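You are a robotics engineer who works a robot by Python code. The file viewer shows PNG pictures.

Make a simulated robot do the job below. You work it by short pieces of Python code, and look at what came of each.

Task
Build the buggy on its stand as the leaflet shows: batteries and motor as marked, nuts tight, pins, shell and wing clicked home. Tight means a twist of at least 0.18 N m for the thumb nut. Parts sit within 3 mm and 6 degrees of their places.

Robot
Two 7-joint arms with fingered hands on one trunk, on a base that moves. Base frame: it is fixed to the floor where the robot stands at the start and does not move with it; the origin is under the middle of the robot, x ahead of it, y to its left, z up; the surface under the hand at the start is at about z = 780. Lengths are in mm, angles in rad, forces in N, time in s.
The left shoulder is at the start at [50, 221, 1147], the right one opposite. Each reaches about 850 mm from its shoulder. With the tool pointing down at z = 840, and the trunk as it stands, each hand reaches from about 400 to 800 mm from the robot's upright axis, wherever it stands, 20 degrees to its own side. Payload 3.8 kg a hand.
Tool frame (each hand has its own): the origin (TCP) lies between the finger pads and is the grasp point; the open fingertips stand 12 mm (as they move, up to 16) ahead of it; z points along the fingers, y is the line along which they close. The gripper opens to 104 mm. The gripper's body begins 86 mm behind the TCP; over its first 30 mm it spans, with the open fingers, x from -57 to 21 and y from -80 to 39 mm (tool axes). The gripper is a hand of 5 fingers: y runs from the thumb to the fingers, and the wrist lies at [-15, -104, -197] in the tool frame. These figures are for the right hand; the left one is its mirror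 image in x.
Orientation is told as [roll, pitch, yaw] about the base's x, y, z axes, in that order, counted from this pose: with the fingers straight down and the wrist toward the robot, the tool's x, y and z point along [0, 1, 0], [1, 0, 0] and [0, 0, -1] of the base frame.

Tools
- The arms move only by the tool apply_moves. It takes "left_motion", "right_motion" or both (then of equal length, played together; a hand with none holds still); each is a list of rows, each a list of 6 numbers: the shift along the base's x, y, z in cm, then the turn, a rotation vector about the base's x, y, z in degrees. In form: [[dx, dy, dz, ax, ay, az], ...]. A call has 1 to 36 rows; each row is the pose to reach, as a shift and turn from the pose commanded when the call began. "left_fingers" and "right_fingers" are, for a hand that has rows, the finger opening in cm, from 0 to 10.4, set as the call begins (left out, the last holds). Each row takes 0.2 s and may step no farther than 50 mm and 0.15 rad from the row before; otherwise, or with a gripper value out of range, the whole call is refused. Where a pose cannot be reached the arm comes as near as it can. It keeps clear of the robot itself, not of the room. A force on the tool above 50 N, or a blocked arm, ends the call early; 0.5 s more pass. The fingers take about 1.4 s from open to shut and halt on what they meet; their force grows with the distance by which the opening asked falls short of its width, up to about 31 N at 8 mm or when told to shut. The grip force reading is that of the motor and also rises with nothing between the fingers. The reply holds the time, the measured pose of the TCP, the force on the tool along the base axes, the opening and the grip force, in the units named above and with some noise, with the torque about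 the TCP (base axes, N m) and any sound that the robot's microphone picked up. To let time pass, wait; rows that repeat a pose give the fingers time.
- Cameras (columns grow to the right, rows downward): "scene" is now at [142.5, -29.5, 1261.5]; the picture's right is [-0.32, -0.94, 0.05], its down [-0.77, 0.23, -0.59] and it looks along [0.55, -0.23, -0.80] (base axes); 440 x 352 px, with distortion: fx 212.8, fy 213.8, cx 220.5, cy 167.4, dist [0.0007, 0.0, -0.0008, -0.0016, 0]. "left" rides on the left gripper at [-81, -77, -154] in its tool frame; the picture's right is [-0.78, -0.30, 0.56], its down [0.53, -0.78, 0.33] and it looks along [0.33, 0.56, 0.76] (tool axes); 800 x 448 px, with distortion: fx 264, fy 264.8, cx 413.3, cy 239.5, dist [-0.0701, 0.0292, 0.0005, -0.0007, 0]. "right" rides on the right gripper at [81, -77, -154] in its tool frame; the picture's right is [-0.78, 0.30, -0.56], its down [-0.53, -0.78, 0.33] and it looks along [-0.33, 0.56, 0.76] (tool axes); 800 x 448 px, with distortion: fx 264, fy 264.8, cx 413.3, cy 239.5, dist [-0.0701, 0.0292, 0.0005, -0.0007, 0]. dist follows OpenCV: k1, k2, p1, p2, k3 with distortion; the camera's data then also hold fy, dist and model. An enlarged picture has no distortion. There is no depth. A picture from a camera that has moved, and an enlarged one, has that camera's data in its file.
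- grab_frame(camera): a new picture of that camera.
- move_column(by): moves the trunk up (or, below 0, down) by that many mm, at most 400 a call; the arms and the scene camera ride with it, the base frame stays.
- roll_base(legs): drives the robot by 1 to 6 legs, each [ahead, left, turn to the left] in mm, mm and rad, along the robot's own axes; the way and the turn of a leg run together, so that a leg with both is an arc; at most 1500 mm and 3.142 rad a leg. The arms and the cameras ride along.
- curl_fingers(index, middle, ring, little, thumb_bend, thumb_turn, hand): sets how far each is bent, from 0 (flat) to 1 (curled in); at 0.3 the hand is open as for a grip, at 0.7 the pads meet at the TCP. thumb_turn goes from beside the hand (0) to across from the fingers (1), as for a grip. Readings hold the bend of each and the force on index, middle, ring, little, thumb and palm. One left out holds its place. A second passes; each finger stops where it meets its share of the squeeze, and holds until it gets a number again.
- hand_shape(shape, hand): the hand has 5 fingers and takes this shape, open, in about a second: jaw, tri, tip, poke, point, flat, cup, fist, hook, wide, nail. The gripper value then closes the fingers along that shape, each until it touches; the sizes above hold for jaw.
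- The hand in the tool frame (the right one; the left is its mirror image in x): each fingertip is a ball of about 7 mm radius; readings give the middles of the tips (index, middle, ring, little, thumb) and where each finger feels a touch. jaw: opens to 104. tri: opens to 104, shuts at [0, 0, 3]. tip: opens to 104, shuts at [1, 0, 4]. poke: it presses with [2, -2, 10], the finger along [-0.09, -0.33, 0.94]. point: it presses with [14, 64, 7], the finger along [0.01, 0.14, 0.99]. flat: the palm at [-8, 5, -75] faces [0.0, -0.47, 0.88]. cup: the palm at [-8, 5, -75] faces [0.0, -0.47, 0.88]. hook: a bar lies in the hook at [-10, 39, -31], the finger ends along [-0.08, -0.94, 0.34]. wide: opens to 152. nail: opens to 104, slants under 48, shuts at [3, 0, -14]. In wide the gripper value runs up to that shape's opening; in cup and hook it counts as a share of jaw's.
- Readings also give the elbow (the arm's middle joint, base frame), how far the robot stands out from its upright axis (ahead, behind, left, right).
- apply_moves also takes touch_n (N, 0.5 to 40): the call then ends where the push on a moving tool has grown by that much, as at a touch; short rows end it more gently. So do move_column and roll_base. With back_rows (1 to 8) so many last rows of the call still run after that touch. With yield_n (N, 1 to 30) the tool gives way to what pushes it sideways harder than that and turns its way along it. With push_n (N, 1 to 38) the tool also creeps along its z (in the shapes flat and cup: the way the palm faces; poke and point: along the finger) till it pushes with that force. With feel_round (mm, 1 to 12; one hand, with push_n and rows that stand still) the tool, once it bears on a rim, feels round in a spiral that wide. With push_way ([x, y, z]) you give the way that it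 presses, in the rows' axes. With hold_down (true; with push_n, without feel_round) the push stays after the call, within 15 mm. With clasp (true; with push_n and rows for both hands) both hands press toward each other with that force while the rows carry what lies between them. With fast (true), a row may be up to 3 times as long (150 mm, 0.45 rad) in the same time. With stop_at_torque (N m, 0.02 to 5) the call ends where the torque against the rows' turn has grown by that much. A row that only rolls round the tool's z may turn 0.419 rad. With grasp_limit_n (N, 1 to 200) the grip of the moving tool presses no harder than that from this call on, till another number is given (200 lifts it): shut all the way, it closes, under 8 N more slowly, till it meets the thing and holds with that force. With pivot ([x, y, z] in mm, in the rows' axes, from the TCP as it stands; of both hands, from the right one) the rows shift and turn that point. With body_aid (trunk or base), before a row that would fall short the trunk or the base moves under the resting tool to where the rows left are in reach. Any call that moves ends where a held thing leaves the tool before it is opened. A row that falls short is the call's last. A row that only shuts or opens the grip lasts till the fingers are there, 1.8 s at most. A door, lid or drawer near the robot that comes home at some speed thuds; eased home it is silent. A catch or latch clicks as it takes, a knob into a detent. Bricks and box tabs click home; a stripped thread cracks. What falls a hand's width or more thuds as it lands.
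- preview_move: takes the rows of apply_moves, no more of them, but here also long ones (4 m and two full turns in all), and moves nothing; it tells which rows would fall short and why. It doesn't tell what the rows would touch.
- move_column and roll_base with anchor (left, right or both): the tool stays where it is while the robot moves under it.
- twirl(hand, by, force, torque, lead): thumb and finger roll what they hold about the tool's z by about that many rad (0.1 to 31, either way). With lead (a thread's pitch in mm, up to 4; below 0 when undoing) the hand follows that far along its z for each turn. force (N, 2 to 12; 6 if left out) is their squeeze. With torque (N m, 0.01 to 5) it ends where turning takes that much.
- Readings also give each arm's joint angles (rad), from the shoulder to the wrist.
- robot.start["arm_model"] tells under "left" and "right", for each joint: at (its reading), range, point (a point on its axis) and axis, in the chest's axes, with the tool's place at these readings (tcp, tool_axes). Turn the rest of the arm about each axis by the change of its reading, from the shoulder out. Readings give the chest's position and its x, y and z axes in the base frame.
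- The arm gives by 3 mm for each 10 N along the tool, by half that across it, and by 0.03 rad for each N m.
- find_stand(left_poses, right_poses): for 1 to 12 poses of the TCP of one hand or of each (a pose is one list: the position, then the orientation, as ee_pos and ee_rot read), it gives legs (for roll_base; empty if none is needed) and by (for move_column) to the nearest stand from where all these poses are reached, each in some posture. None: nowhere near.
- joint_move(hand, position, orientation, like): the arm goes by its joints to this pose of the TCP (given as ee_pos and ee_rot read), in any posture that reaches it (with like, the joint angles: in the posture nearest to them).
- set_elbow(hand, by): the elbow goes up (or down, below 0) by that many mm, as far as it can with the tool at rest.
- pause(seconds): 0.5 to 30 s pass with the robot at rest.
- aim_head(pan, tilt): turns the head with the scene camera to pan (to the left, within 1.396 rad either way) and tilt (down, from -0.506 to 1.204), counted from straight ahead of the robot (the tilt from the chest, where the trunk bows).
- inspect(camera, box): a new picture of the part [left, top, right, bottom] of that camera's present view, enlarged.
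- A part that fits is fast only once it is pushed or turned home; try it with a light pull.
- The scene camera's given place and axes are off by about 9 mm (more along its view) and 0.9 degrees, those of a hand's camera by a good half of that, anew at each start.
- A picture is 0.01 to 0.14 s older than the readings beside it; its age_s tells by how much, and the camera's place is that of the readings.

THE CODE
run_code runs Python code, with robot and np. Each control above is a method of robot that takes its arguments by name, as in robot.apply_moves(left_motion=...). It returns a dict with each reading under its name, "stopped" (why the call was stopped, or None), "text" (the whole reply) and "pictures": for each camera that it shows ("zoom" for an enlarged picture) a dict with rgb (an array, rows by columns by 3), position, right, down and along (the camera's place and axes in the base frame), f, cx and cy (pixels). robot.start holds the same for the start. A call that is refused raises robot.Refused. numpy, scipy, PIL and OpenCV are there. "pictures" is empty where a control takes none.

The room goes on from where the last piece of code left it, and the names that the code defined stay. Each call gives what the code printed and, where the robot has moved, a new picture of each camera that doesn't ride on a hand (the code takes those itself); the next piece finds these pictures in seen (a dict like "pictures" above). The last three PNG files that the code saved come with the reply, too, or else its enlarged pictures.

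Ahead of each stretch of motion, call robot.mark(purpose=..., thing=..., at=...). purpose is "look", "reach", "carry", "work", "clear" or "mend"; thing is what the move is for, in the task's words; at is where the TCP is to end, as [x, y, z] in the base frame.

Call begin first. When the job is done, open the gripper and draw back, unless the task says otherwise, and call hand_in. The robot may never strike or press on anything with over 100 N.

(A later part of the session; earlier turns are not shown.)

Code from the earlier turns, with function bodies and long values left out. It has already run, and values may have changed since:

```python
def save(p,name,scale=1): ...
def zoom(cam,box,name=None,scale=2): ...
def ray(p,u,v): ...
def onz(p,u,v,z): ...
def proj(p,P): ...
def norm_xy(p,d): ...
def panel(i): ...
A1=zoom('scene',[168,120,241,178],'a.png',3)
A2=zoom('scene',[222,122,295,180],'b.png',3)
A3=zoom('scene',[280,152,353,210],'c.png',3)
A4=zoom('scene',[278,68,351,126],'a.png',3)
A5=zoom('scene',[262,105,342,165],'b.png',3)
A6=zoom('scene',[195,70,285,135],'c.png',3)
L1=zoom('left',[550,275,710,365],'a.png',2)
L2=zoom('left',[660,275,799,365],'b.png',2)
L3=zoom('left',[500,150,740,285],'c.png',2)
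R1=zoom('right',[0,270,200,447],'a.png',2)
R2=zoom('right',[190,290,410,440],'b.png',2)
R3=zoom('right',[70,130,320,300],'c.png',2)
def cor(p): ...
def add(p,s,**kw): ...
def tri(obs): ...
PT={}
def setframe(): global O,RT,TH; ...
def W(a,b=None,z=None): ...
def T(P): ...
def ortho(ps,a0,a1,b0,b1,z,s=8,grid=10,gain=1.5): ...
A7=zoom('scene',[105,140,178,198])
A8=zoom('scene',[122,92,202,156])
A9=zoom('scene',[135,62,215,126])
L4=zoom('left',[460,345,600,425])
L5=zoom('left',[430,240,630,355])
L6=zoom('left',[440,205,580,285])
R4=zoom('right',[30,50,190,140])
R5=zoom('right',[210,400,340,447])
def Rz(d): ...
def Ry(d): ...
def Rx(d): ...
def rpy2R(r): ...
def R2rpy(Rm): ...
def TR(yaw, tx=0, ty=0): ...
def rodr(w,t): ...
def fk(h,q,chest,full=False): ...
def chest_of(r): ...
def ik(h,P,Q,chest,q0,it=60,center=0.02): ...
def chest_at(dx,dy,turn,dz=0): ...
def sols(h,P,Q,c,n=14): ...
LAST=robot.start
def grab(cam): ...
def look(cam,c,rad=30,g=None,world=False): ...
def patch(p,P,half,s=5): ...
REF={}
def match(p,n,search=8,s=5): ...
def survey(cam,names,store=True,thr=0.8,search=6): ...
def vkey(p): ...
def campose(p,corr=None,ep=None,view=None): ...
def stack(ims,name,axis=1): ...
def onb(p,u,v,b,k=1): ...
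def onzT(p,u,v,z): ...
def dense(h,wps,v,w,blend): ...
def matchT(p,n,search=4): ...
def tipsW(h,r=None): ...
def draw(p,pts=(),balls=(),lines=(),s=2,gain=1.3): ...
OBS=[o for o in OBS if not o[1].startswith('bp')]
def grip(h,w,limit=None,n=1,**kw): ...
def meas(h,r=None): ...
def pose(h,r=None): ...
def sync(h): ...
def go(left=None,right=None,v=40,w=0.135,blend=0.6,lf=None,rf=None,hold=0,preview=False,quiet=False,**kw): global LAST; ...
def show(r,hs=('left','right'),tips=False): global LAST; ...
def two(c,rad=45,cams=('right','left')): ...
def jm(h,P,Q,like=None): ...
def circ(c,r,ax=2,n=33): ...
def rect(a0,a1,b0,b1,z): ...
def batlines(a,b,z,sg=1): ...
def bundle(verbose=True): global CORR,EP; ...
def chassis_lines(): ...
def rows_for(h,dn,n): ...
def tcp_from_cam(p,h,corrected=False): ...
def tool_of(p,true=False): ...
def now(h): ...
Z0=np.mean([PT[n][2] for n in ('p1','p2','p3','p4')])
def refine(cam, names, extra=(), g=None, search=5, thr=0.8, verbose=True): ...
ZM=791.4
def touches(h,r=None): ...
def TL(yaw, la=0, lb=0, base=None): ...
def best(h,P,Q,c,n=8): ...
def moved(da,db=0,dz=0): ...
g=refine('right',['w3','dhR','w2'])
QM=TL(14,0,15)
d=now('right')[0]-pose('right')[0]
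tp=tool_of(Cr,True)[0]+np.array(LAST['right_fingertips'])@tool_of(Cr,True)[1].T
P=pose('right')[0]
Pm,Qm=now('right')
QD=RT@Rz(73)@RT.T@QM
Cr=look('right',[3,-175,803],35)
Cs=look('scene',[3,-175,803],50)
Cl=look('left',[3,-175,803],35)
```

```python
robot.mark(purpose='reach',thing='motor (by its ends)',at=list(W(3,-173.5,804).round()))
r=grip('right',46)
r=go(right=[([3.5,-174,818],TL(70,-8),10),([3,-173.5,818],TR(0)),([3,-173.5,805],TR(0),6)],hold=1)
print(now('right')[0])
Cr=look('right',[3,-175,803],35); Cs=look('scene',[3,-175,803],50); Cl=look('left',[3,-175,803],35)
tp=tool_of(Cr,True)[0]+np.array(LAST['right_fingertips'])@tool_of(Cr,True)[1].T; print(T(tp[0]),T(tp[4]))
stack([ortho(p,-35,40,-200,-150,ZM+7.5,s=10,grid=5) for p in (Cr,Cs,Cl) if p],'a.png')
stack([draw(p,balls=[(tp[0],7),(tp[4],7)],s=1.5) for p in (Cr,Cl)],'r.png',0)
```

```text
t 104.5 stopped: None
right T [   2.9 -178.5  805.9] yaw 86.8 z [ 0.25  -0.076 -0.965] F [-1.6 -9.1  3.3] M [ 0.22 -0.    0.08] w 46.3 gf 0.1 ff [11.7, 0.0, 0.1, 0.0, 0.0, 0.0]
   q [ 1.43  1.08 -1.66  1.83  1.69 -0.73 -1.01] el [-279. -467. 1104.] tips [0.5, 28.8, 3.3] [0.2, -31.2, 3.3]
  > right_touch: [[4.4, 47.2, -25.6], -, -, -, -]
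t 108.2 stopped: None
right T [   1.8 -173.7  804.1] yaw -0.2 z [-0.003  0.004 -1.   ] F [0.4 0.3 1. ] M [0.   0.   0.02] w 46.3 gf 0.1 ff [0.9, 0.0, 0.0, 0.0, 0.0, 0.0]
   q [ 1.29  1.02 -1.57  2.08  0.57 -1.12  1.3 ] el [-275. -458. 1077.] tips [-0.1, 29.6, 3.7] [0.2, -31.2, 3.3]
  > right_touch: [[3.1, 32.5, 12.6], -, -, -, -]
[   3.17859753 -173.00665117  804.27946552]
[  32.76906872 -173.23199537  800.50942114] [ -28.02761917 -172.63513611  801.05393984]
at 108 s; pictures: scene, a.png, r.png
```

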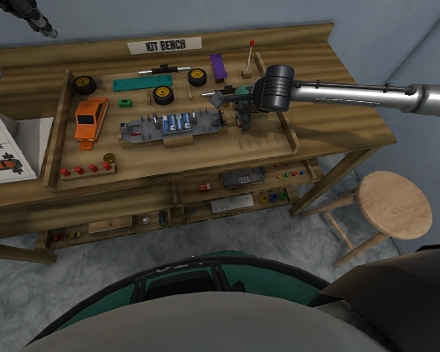

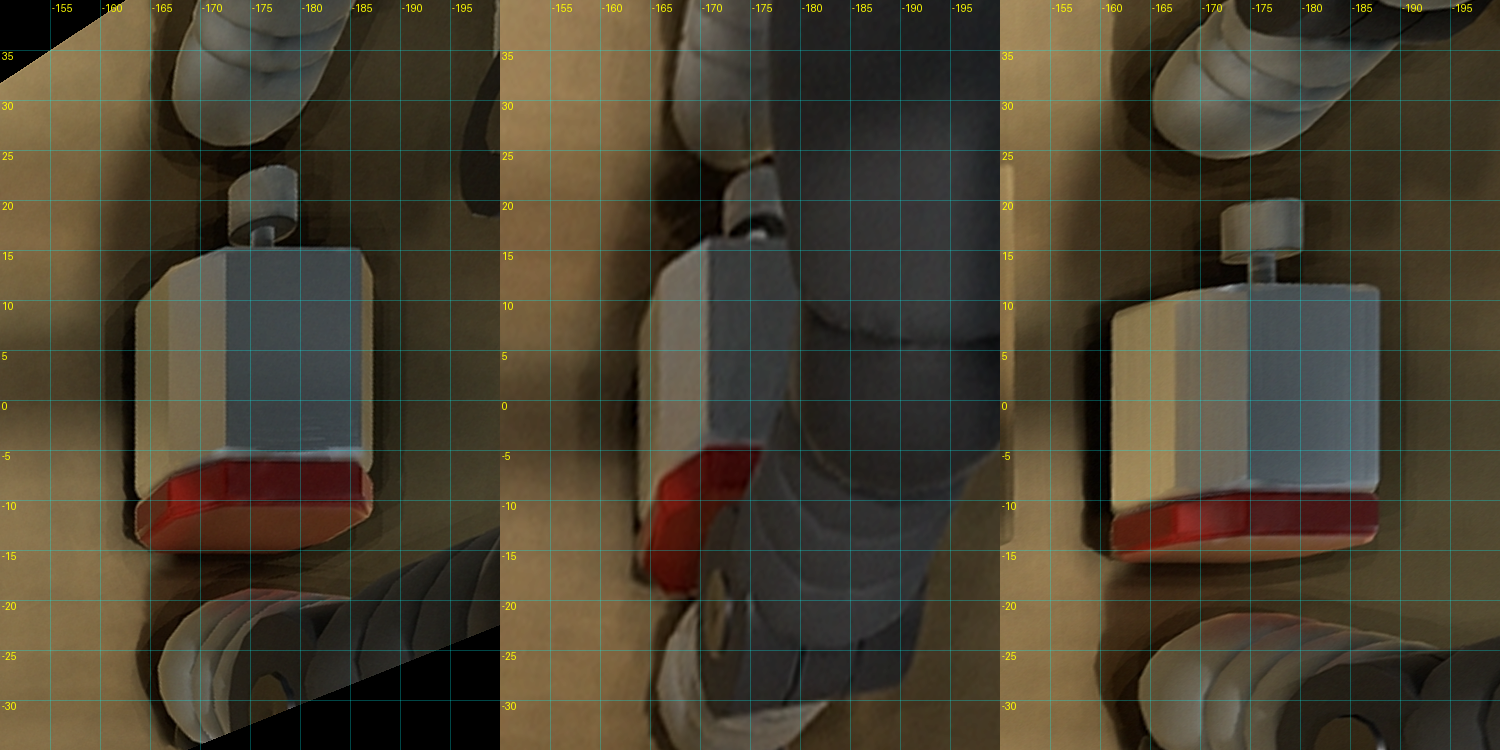

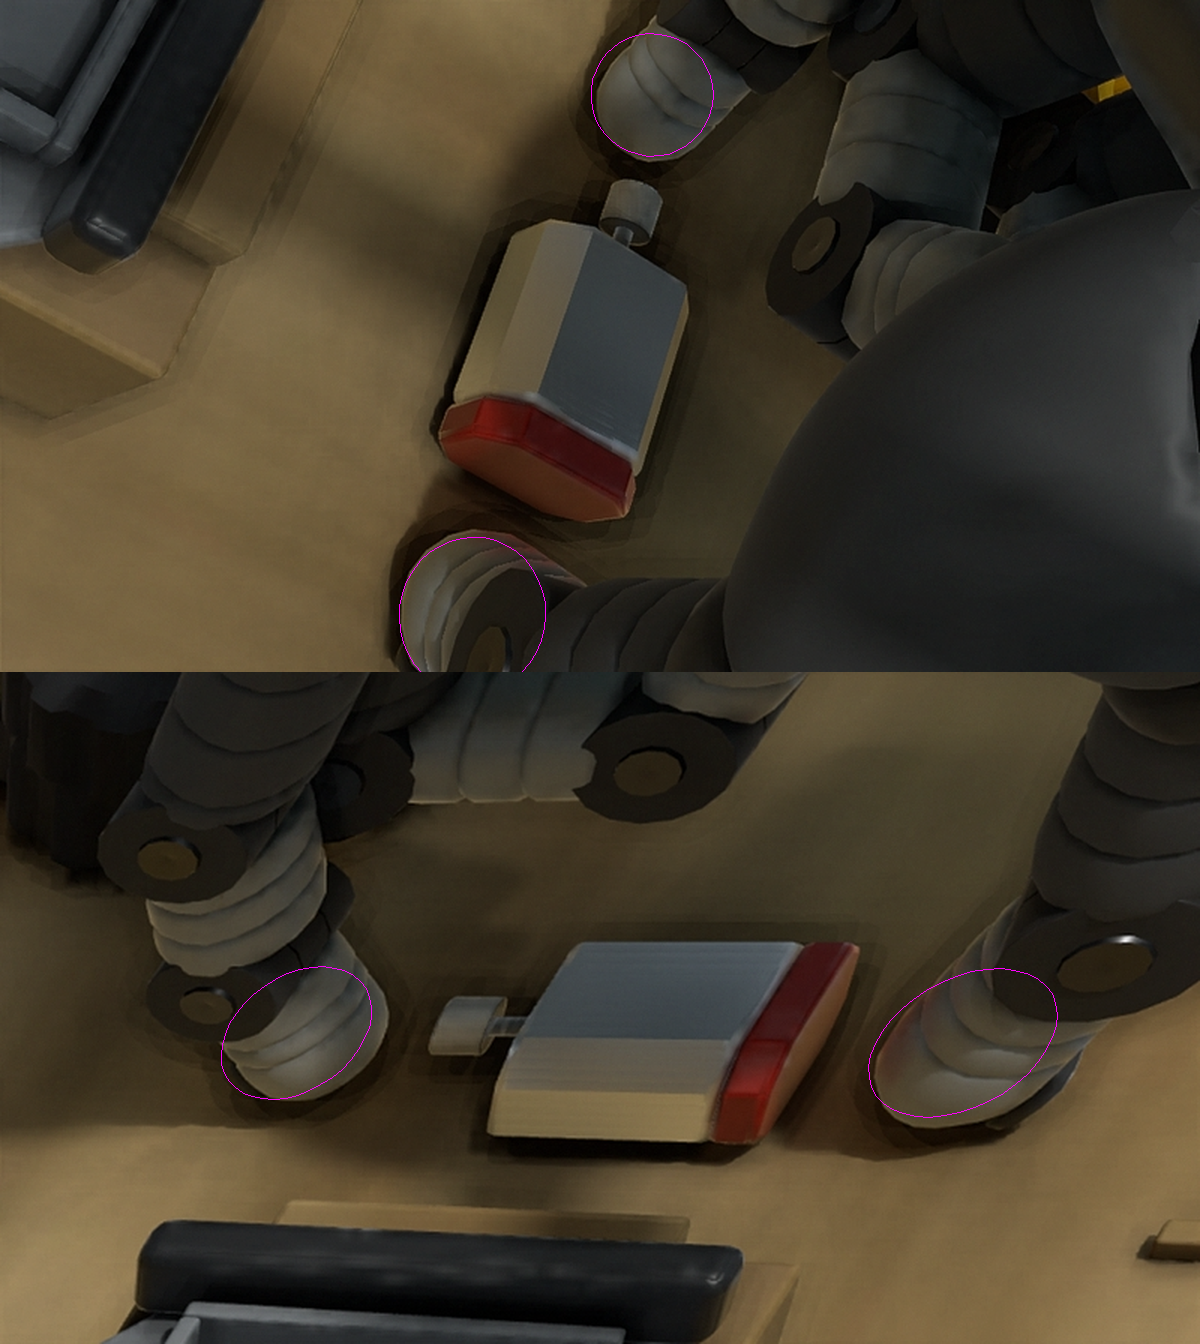

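```python
P=pose('right')[0]
r=go(right=[(P+[0.3,-2.2,0.5],TR(0),2)],blend=0.3)
r=grip('right',0,9)
print(now('right')[0])
Cr=look('right',[3,-175,803],35); Cl=look('left',[3,-175,803],35)
tp=tool_of(Cr,True)[0]+np.array(LAST['right_fingertips'])@tool_of(Cr,True)[1].T; print(T(tp[0]),T(tp[4]))
stack([ortho(p,-35,40,-200,-150,ZM+15,s=10,grid=5) for p in (Cr,Cl) if p],'a.png')
stack([draw(p,s=1.5) for p in (Cr,Cl)],'r.png',0)
```

```text
t 109.2 stopped: None
right T [   1.3 -175.4  804.1] yaw -0.1 z [-0.001  0.004 -1.   ] F [0.1 0.4 2.3] M [-0.03 -0.08  0.  ] w 44.4 gf 0.1 ff [2.3, 0.0, 0.0, 0.0, 0.0, 0.1]
   q [ 1.29  1.03 -1.57  2.08  0.57 -1.12  1.3 ] el [-274. -458. 1079.] tips [1.0, 30.1, 4.5] [0.2, -31.2, 3.3]
  > right_touch: [[4.3, 33.3, 13.4], -, -, -, -]
t 111.5 stopped: None
right T [   2.5 -175.   804.4] yaw -0.2 z [-0.003  0.004 -1.   ] F [-1.  -0.7  0.7] M [ 0.02 -0.03 -0.01] w 30.4 gf 9.6 ff [9.2, 0.1, 0.0, 0.0, 8.1, 0.0]
   q [ 1.29  1.02 -1.57  2.08  0.57 -1.12  1.3 ] el [-275. -460. 1077.] tips [0.8, 19.9, 4.2] [0.9, -22.9, 2.9]
  > right_touch: [[1.3, 16.8, 4.7], -, -, -, [0.0, -18.2, 2.8]]
[   4.0815147  -174.49579857  805.2347769 ]
[  23.97717843 -173.75062769  801.00425858] [ -18.8197937  -173.49137357  802.37974552]
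at 111 s; pictures: scene, a.png, r.png
```

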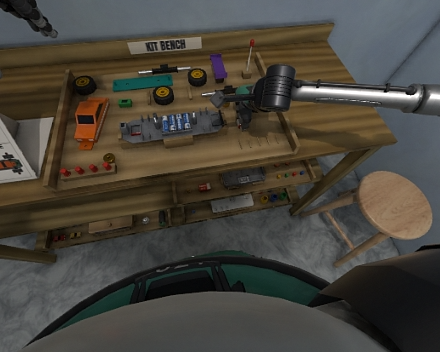

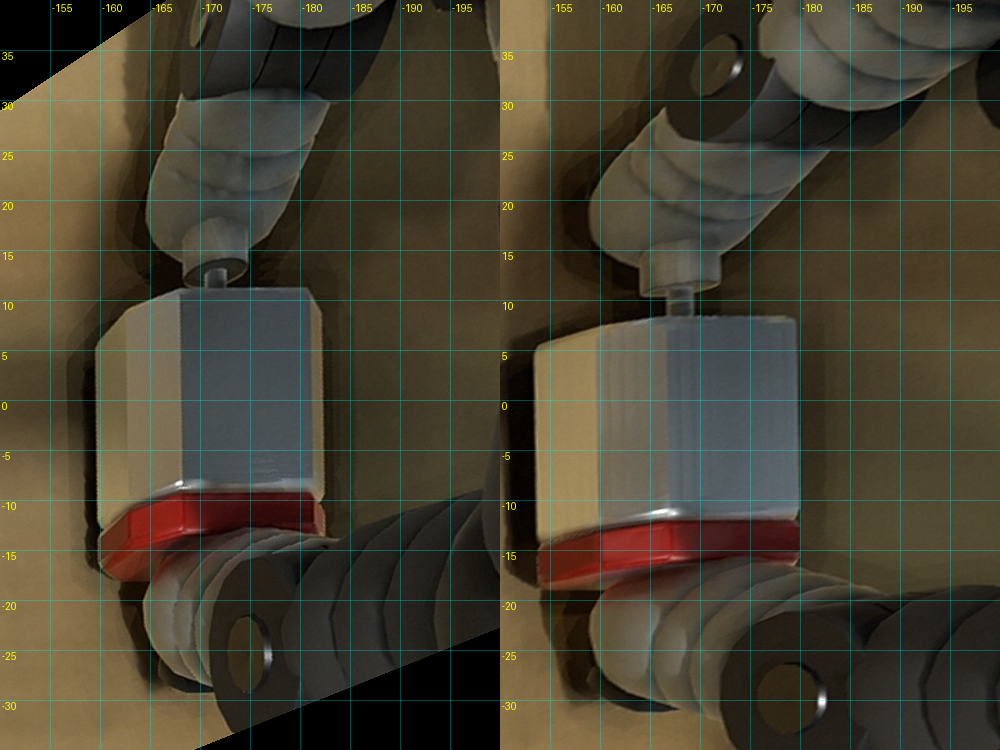

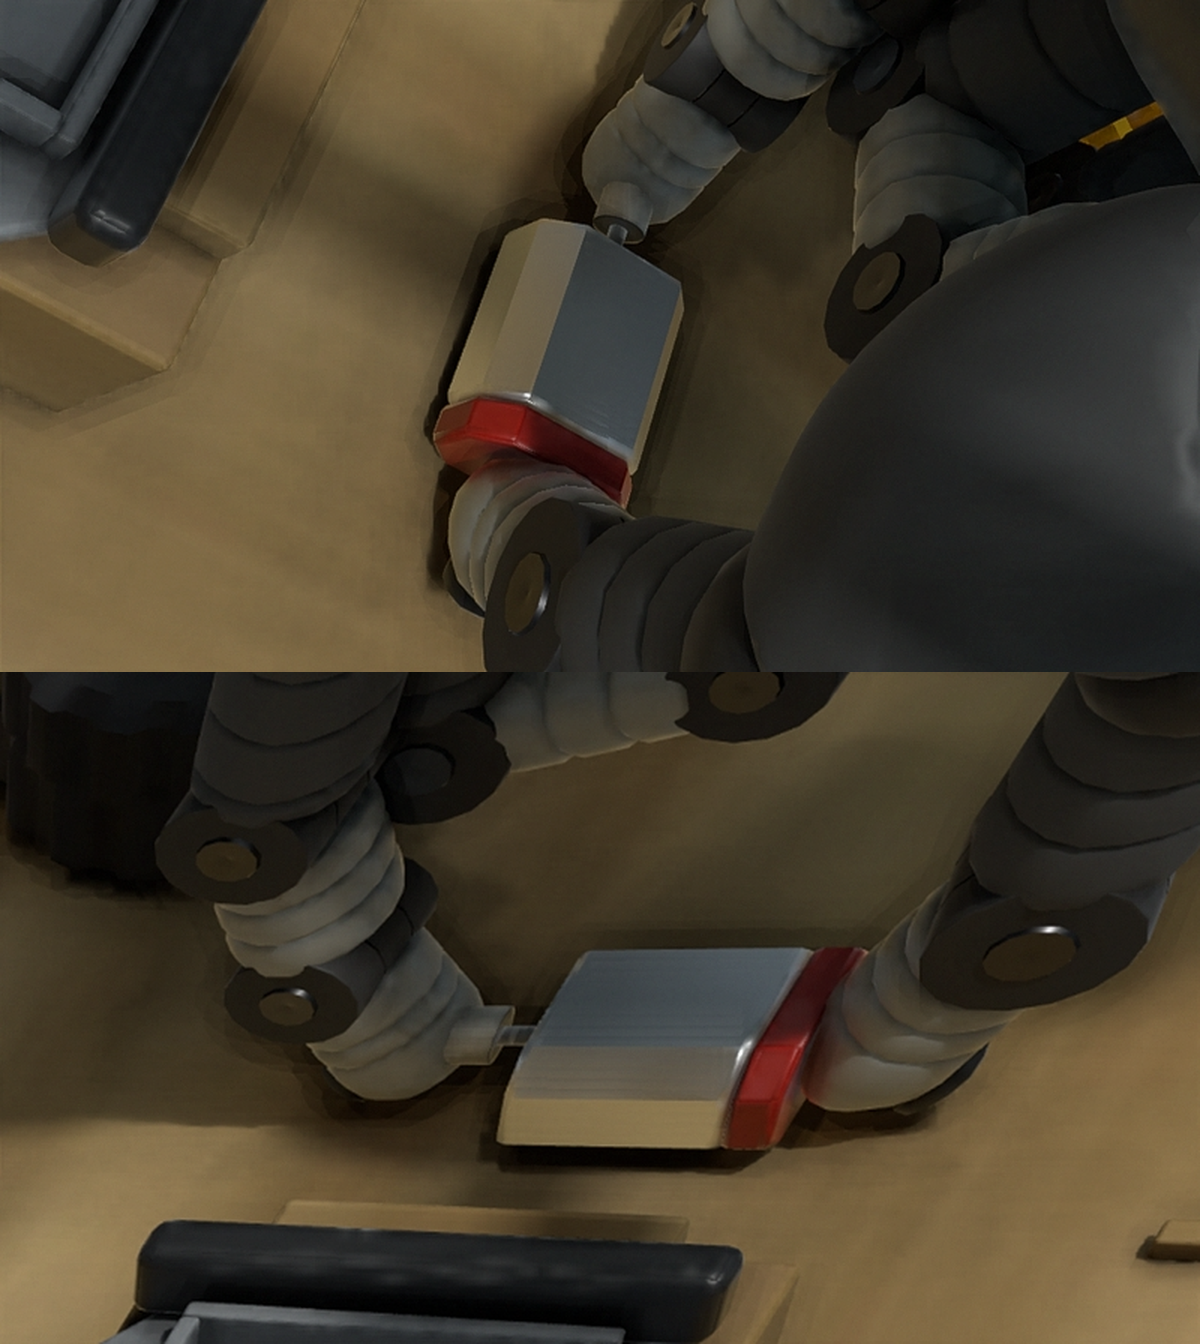

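```python
def box(c,da,db,z0,z1,yaw=0):
    c=np.array([c[0],c[1],0.]); Rm=Rz(yaw); cs_=np.array([[da,db,0],[da,-db,0],[-da,-db,0],[-da,db,0],[da,db,0]])@Rm.T+c
    return [W(cs_+[0,0,z0]),W(cs_+[0,0,z1])]+[W(np.array([p+[0,0,z0],p+[0,0,z1]])) for p in cs_[:4]]
def pockets(): return [rect(-13,13,89.7,110.4,Z0+5.5),rect(-15.2,-12.8,87.7,112.3,Z0+6),rect(-17.7,17.7,-92.2,-110.8,Z0+4.5),rect(-9.6,9.6,117,132,Z0+28)]
robot.mark(purpose='carry',thing='motor',at=list(W(5.3,100,838).round()))
r=go(right=[([4,-175,865],TR(0),20),([5,-120,895],TR(0)),([5,85,895],TR(0)),([5,100,875],TR(0),25),([5,100,848],TR(0),14)])
g=refine('right',['w2','dhL','rc1','rc3','shF']); gl=refine('left',['dhL','rc1','rc3','shF','w2']); 
Cr=look('right',[0,100,835],36,g); Cl=look('left',[0,100,835],36,gl); Cs=look('scene',[0,100,835],45)
t=T(tool_of(Cr,True)[0]); zb=t[2]-805.2+ZM+0.7
ls=chassis_lines()+pockets()+[rect(-12.5,12.5,93.5,106.5,zb+15)]
stack([draw(p,lines=ls,s=1.8) for p in (Cr,Cl)],'a.png',0); draw(Cs,lines=ls,s=2.5).save('b.png')
```

```text
t 114.9 stopped: None
right T [  4.7 100.1 846.7] yaw -0.2 z [-0.003  0.004 -1.   ] F [ 0.9 -0.  -0.2] M [ 0.01 -0.01 -0.02] w 29.4 gf 9.2 ff [7.8, 0.1, 0.0, 0.1, 7.8, 0.0]
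   q [ 1.4   0.15 -1.56  1.63  0.62 -1.5   1.52] el [-157. -237. 1057.] tips [0.8, 19.9, 4.2] [0.8, -23.8, 3.4]
  > right_touch: [[1.9, 16.0, 4.5], -, -, -, [1.6, -18.6, 2.8]]
right marks ['rc1', 'rc3', 'shF'] corr [-0.57 -0.56  0.28] [ 0.3 -0.5  0.1] res 0.13 true tcp [  5.6 101.4 846.7]
left marks ['dhL', 'rc1', 'rc3', 'shF', 'w2'] corr [-0.55  0.01  0.21] [-0.3 -0.8 -1.1] res 0.13 true tcp [  20.5  215.8 1030.9]
at 115 s; pictures: scene, a.png, b.png
```

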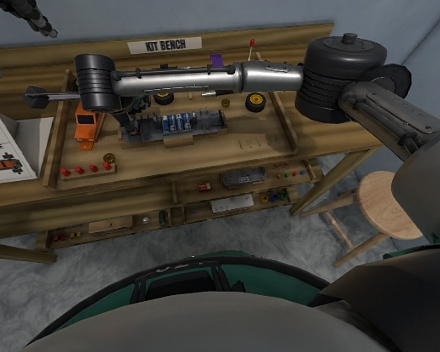

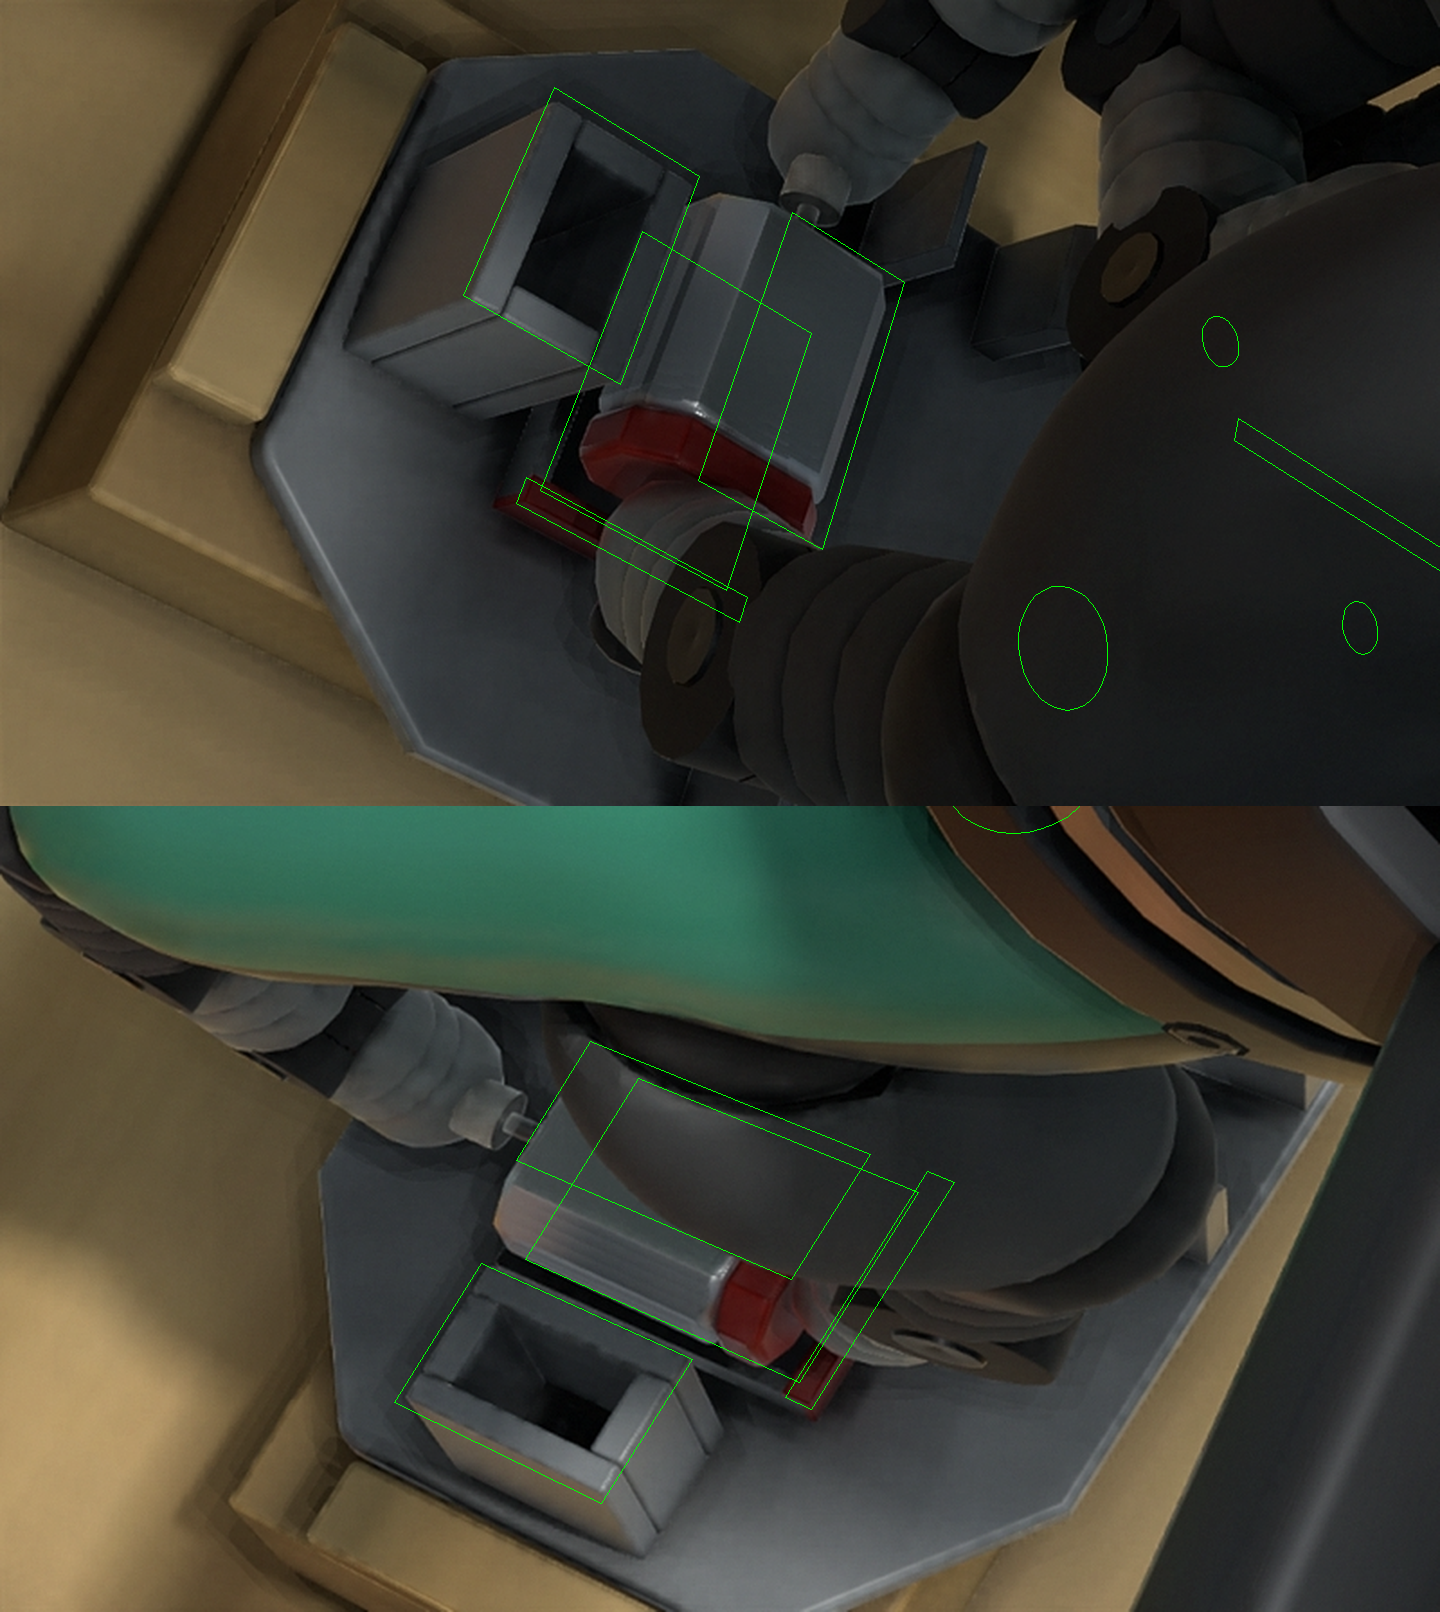

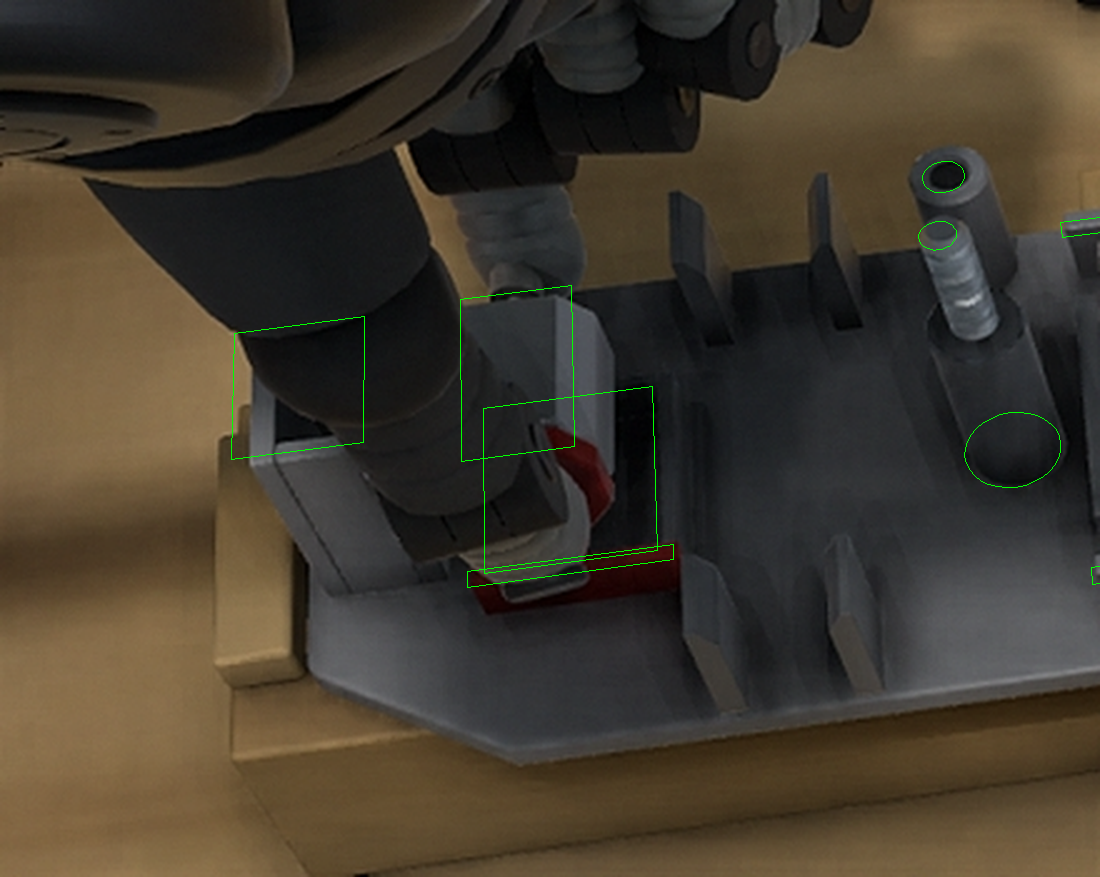

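```python
P=pose('right')[0]+[-0.6,-2.1,0]
r=go(right=[([P[0],P[1],845],TR(0),2.2),([P[0],P[1],835],TR(0),2.5)],touch_n=3,blend=0.4)
g=refine('right',['dhL','rc1','rc3','shF']); gl=grab('left')
Cr=look('right',[0,100,832],30,g); Cl=look('left',[0,100,832],30,gl)
t=T(tool_of(Cr,True)[0]); zb=t[2]-805.2+ZM+0.7; print(zb-Z0)
ls=pockets()+[rect(-12.3,12.3,93.5,106.5,zb+15)]
stack([draw(p,lines=ls,s=1.8,gain=1.8) for p in (Cr,Cl)],'a.png',0)
```

```text
t 117.1 stopped: stopped in row 8 (right hand): the force on the tool changed by as much as was asked; the commanded pose now lies on the row's line, as far along as the tool got
right T [  4.   97.9 837.6] yaw -0.2 z [-0.005  0.004 -1.   ] F [0.3 0.8 1. ] M [-0.01  0.01  0.01] w 29.5 gf 9.0 ff [7.8, 0.0, 0.0, 0.0, 8.2, 0.0]
   q [ 1.38  0.15 -1.57  1.63  0.6  -1.49  1.52] el [-156. -238. 1055.] tips [0.8, 19.9, 4.2] [0.8, -23.8, 3.4]
  > right_touch: [[1.2, 15.5, 3.8], -, -, -, [1.1, -19.5, 4.4]]
  > stopped in row 8 (right hand): the force on the tool changed by as much as was asked; the commanded pose now lies on the row's line, as far along as the tool got
right marks ['rc1', 'rc3', 'shF'] corr [-0.5  -1.13 -1.85] [ 0.3 -0.6  1.2] res 0.15 true tcp [  5.2  99.4 837.2]
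1.2861466619222028
at 117 s; pictures: scene, a.png
```

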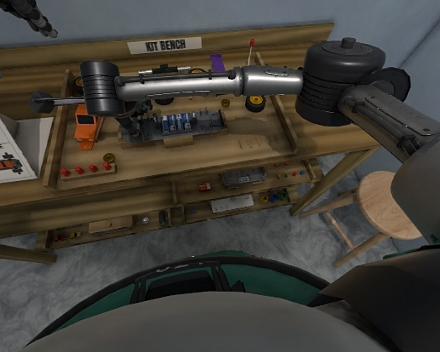

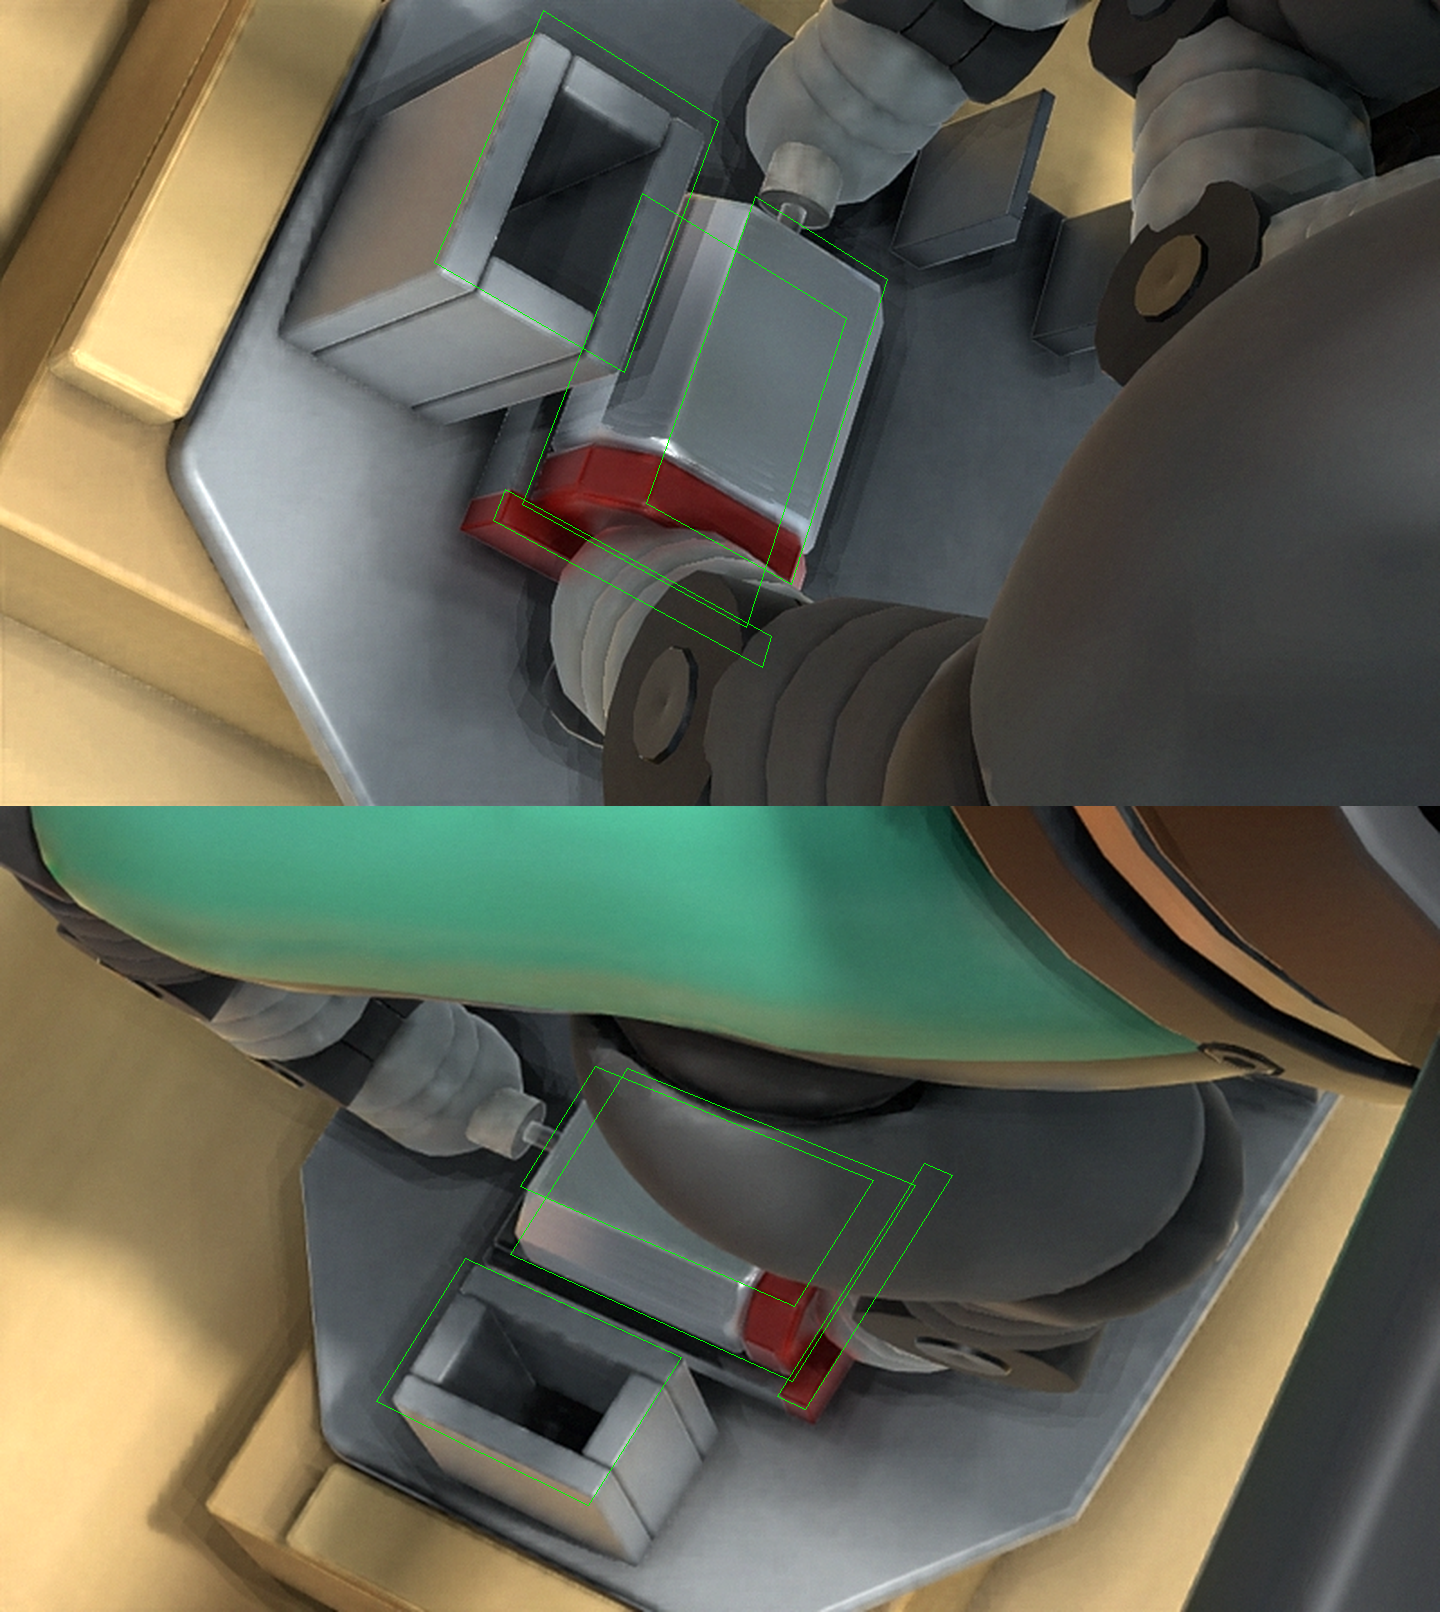

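```python
robot.mark(purpose='clear',thing='motor',at=list(W(5,100,840).round()))
r=grip('right',40)
Cr=look('right',[0,100,832],30); Cl=look('left',[0,100,832],30)
ls=pockets()+[rect(-12.3,12.3,93.5,106.5,Z0+15)]
stack([draw(p,lines=ls,s=1.5,gain=1.8) for p in (Cr,Cl)],'a.png',0)
```

```text
t 118.6 stopped: None
right T [  3.7  98.3 838.3] yaw -0.2 z [-0.003  0.004 -1.   ] F [ 0.7  0.1 -0.2] M [-0.03 -0.03  0.01] w 40.4 gf 0.0 ff [0.0, 0.1, 0.0, 0.0, 0.1, 0.0]
   q [ 1.38  0.15 -1.57  1.63  0.6  -1.49  1.52] el [-161. -240. 1057.] tips [-0.6, 27.2, 4.4] [0.3, -27.8, 2.4]
at 119 s; pictures: scene, a.png
```

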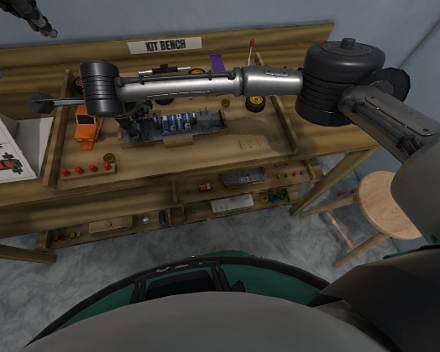

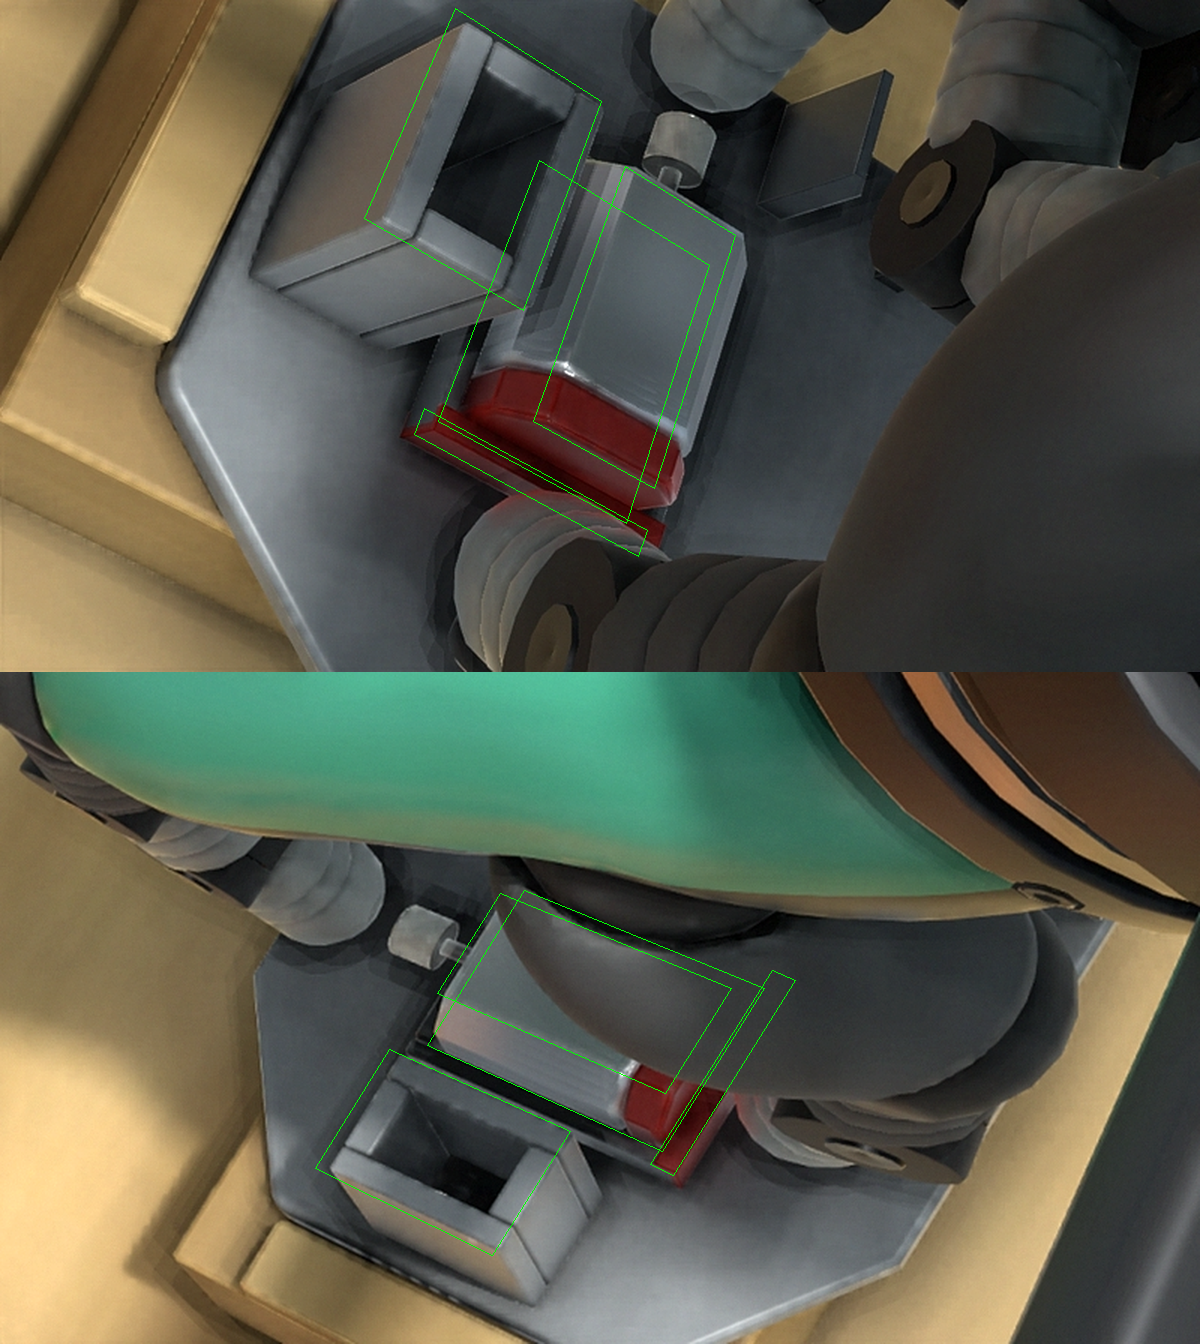

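```python
# keep old pictures usable after the drive
OLD=[o[0] for o in OBS]+[L1,L2,L3,L4,L5,L6,R1,R2,R3,R4,R5,A1,A2,A3,A4,A5,A6,A7,A8,A9]
def freeze(ps):
    for p in ps:
        if 'Tpose' not in p:
            o,Rm=campose(p); p['Tpose']=(T(o),RT.T@Rm)
freeze(OLD)
def cor(p):
    if 'Tpose' in p: o,Rm=W(p['Tpose'][0]),RT@p['Tpose'][1]
    else: o,Rm=campose(p)
    q=dict(p); q['position']=o; q['right'],q['down'],q['along']=Rm.T; return q
for n,p,hf,P in [('redL',L1,3,[-14,112.3,Z0+6]),('c1',L1,4,[35.5,110,Z0]),('c2',L1,4,[-35.6,110,Z0]),('c3',R1,4,[35.5,-99.3,Z0])]:
    PT[n]=W(P); REF[n]=patch(p,PT[n],hf)
robot.mark(purpose='reach',thing='receiver',at=list(W(124.5,135.2,805).round()))
P=pose('right')[0]
r=go(right=[([P[0],P[1],880],TR(0),25),([40,115,895],TR(40)),([70,130,885],TR(70))],rf=41)
def scene_offsets(names=('w2','w3','dhL','dhR','shF','rc1','rc3','asock','c1','c2','c3'),search=8):
    g=grab('scene'); out={}
    for n in names:
        p=look('scene',PT[n],18,g,world=True); d,mx,uv=match(p,n,search)
        if mx>0.8: out[n]=d
    return out
before=scene_offsets(); print({k:v[:2].round(2) for k,v in before.items()})
r=robot.roll_base(legs=[[50,0,0]]); show(r); print(r['robot x, y, heading'])
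sync('left'); sync('right')
after=scene_offsets(); print({k:v[:2].round(2) for k,v in after.items()})
```

```text
t 121.7 stopped: None
right T [ 69.5 129.2 885.5] yaw 69.8 z [-0.002  0.002 -1.   ] F [-0.4  0.2  0.5] M [ 0.01  0.01 -0.01] w 40.7 gf 0.1 ff [0.0, 0.1, 0.0, 0.0, 0.1, 0.0]
   q [ 1.44  0.13 -1.38  1.18  1.43 -0.98 -0.26] el [-149. -235. 1077.] tips [-0.6, 27.2, 4.4] [0.3, -27.8, 2.4]
{'w2': array([-0.48,  0.22]), 'w3': array([-0.42,  0.25]), 'shF': array([0.01, 0.13]), 'rc1': array([-0.38,  0.1 ]), 'rc3': array([-0.56,  0.02]), 'asock': array([ 0.04, -0.28]), 'c2': array([-0.86, -0.41])}
t 123.2 stopped: None
left T [  69.8  215.3 1029.3] yaw -30.0 z [-0.006 -0.    -1.   ] F [0.3 0.1 0.3] M [0.02 0.02 0.  ] w 103.6 gf 0.1 ff [0.1, 0.1, 0.1, 0.0, 0.1, 0.1]
   q [ 1.26  1.16 -0.83  2.01  1.39 -1.32  0.26] el [-246.  476. 1110.] tips [-5.2, 58.4, 2.6] [-0.3, -59.1, 2.6]
right T [119.  129.1 882.8] yaw 69.8 z [-0.001 -0.001 -1.   ] F [ 0.1 -0.2 -0.3] M [-0.02  0.05 -0.02] w 40.7 gf 0.1 ff [0.0, 0.0, 0.0, 0.0, 0.0, 0.0]
   q [ 1.44  0.13 -1.38  1.18  1.43 -0.98 -0.26] el [-102. -237. 1079.] tips [-0.6, 27.2, 4.4] [0.3, -27.8, 2.4]
[-26.6, 11.9, -0.329]
{'w2': array([-0.34,  0.24]), 'w3': array([-0.36,  0.18]), 'dhR': array([-0.45,  0.07]), 'shF': array([0.03, 0.29]), 'rc1': array([-0.34,  0.23]), 'rc3': array([-0.42,  0.09]), 'asock': array([-0.  , -0.22]), 'c2': array([-0.79, -0.46])}
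at 123 s; pictures: scene, 458_zoom.png, 459_zoom.png, 460_zoom.png
```

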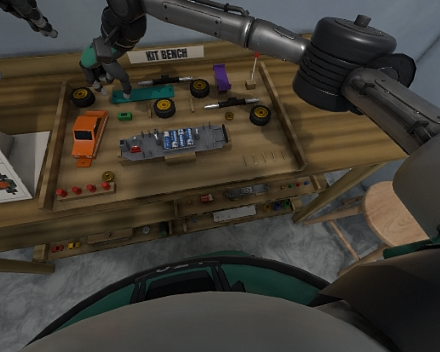

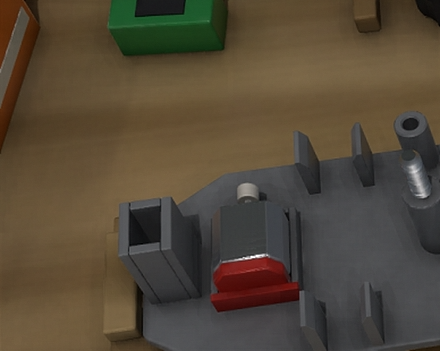

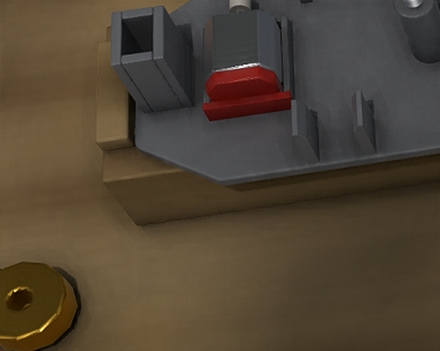

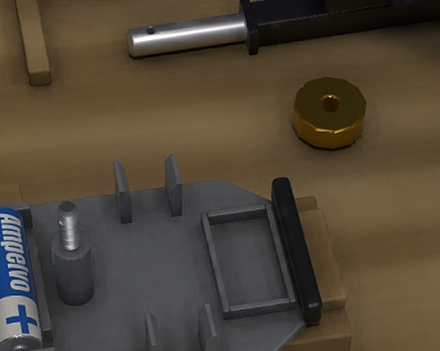

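```python
robot.mark(purpose='reach',thing='receiver',at=list(W(124.4,135,805).round()))
QR=TR(84.8)
r=go(right=[([124.4,134.7,850],QR,25),([124.4,134.7,822],QR,15)])
g=refine('right',['rc1','rc3','w2','dhL']); t=T(tool_of(g,True)[0]); d=np.array([124.4,134.8,822])-t; print(d)
P=pose('right')[0]+d
r=go(right=[([P[0],P[1],P[2]-5],QR,5),([P[0],P[1],P[2]-16.5],QR,6)],touch_n=3)
Cr=look('right',[124,135,803],36); save(Cr,'a.png',1.5); print(now('right')[0])
```

```text
t 124.8 stopped: None
right T [124.9 136.  823. ] yaw 84.8 z [ 0.003 -0.002 -1.   ] F [ 0.  -0.4  0.6] M [ 0.01  0.01 -0.04] w 40.7 gf 0.1 ff [0.0, 0.0, 0.1, 0.1, 0.0, 0.0]
   q [ 1.34 -0.02 -1.32  0.85  1.57 -1.02 -0.79] el [-113. -191. 1055.] tips [-0.6, 27.2, 4.4] [0.3, -27.8, 2.4]
right marks ['rc1', 'rc3'] corr [ 0.36 -0.17  0.23] [ 0.1  0.2 -0. ] res 0.08 true tcp [124.9 135.7 822. ]
[-0.54676027 -0.92494064 -0.00232977]
t 126.3 stopped: None
right T [123.6 134.7 806.7] yaw 84.8 z [ 0.003 -0.002 -1.   ] F [0.4 0.1 0.7] M [-0.03 -0.01  0.  ] w 40.7 gf 0.0 ff [0.0, 0.0, 0.0, 0.0, 0.1, 0.0]
   q [ 1.32 -0.02 -1.32  0.83  1.57 -1.   -0.82] el [-115. -189. 1044.] tips [-0.6, 27.2, 4.4] [0.3, -27.8, 2.4]
[122.27967696 134.43623875 807.34454493]
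at 126 s; pictures: scene, a.png
```

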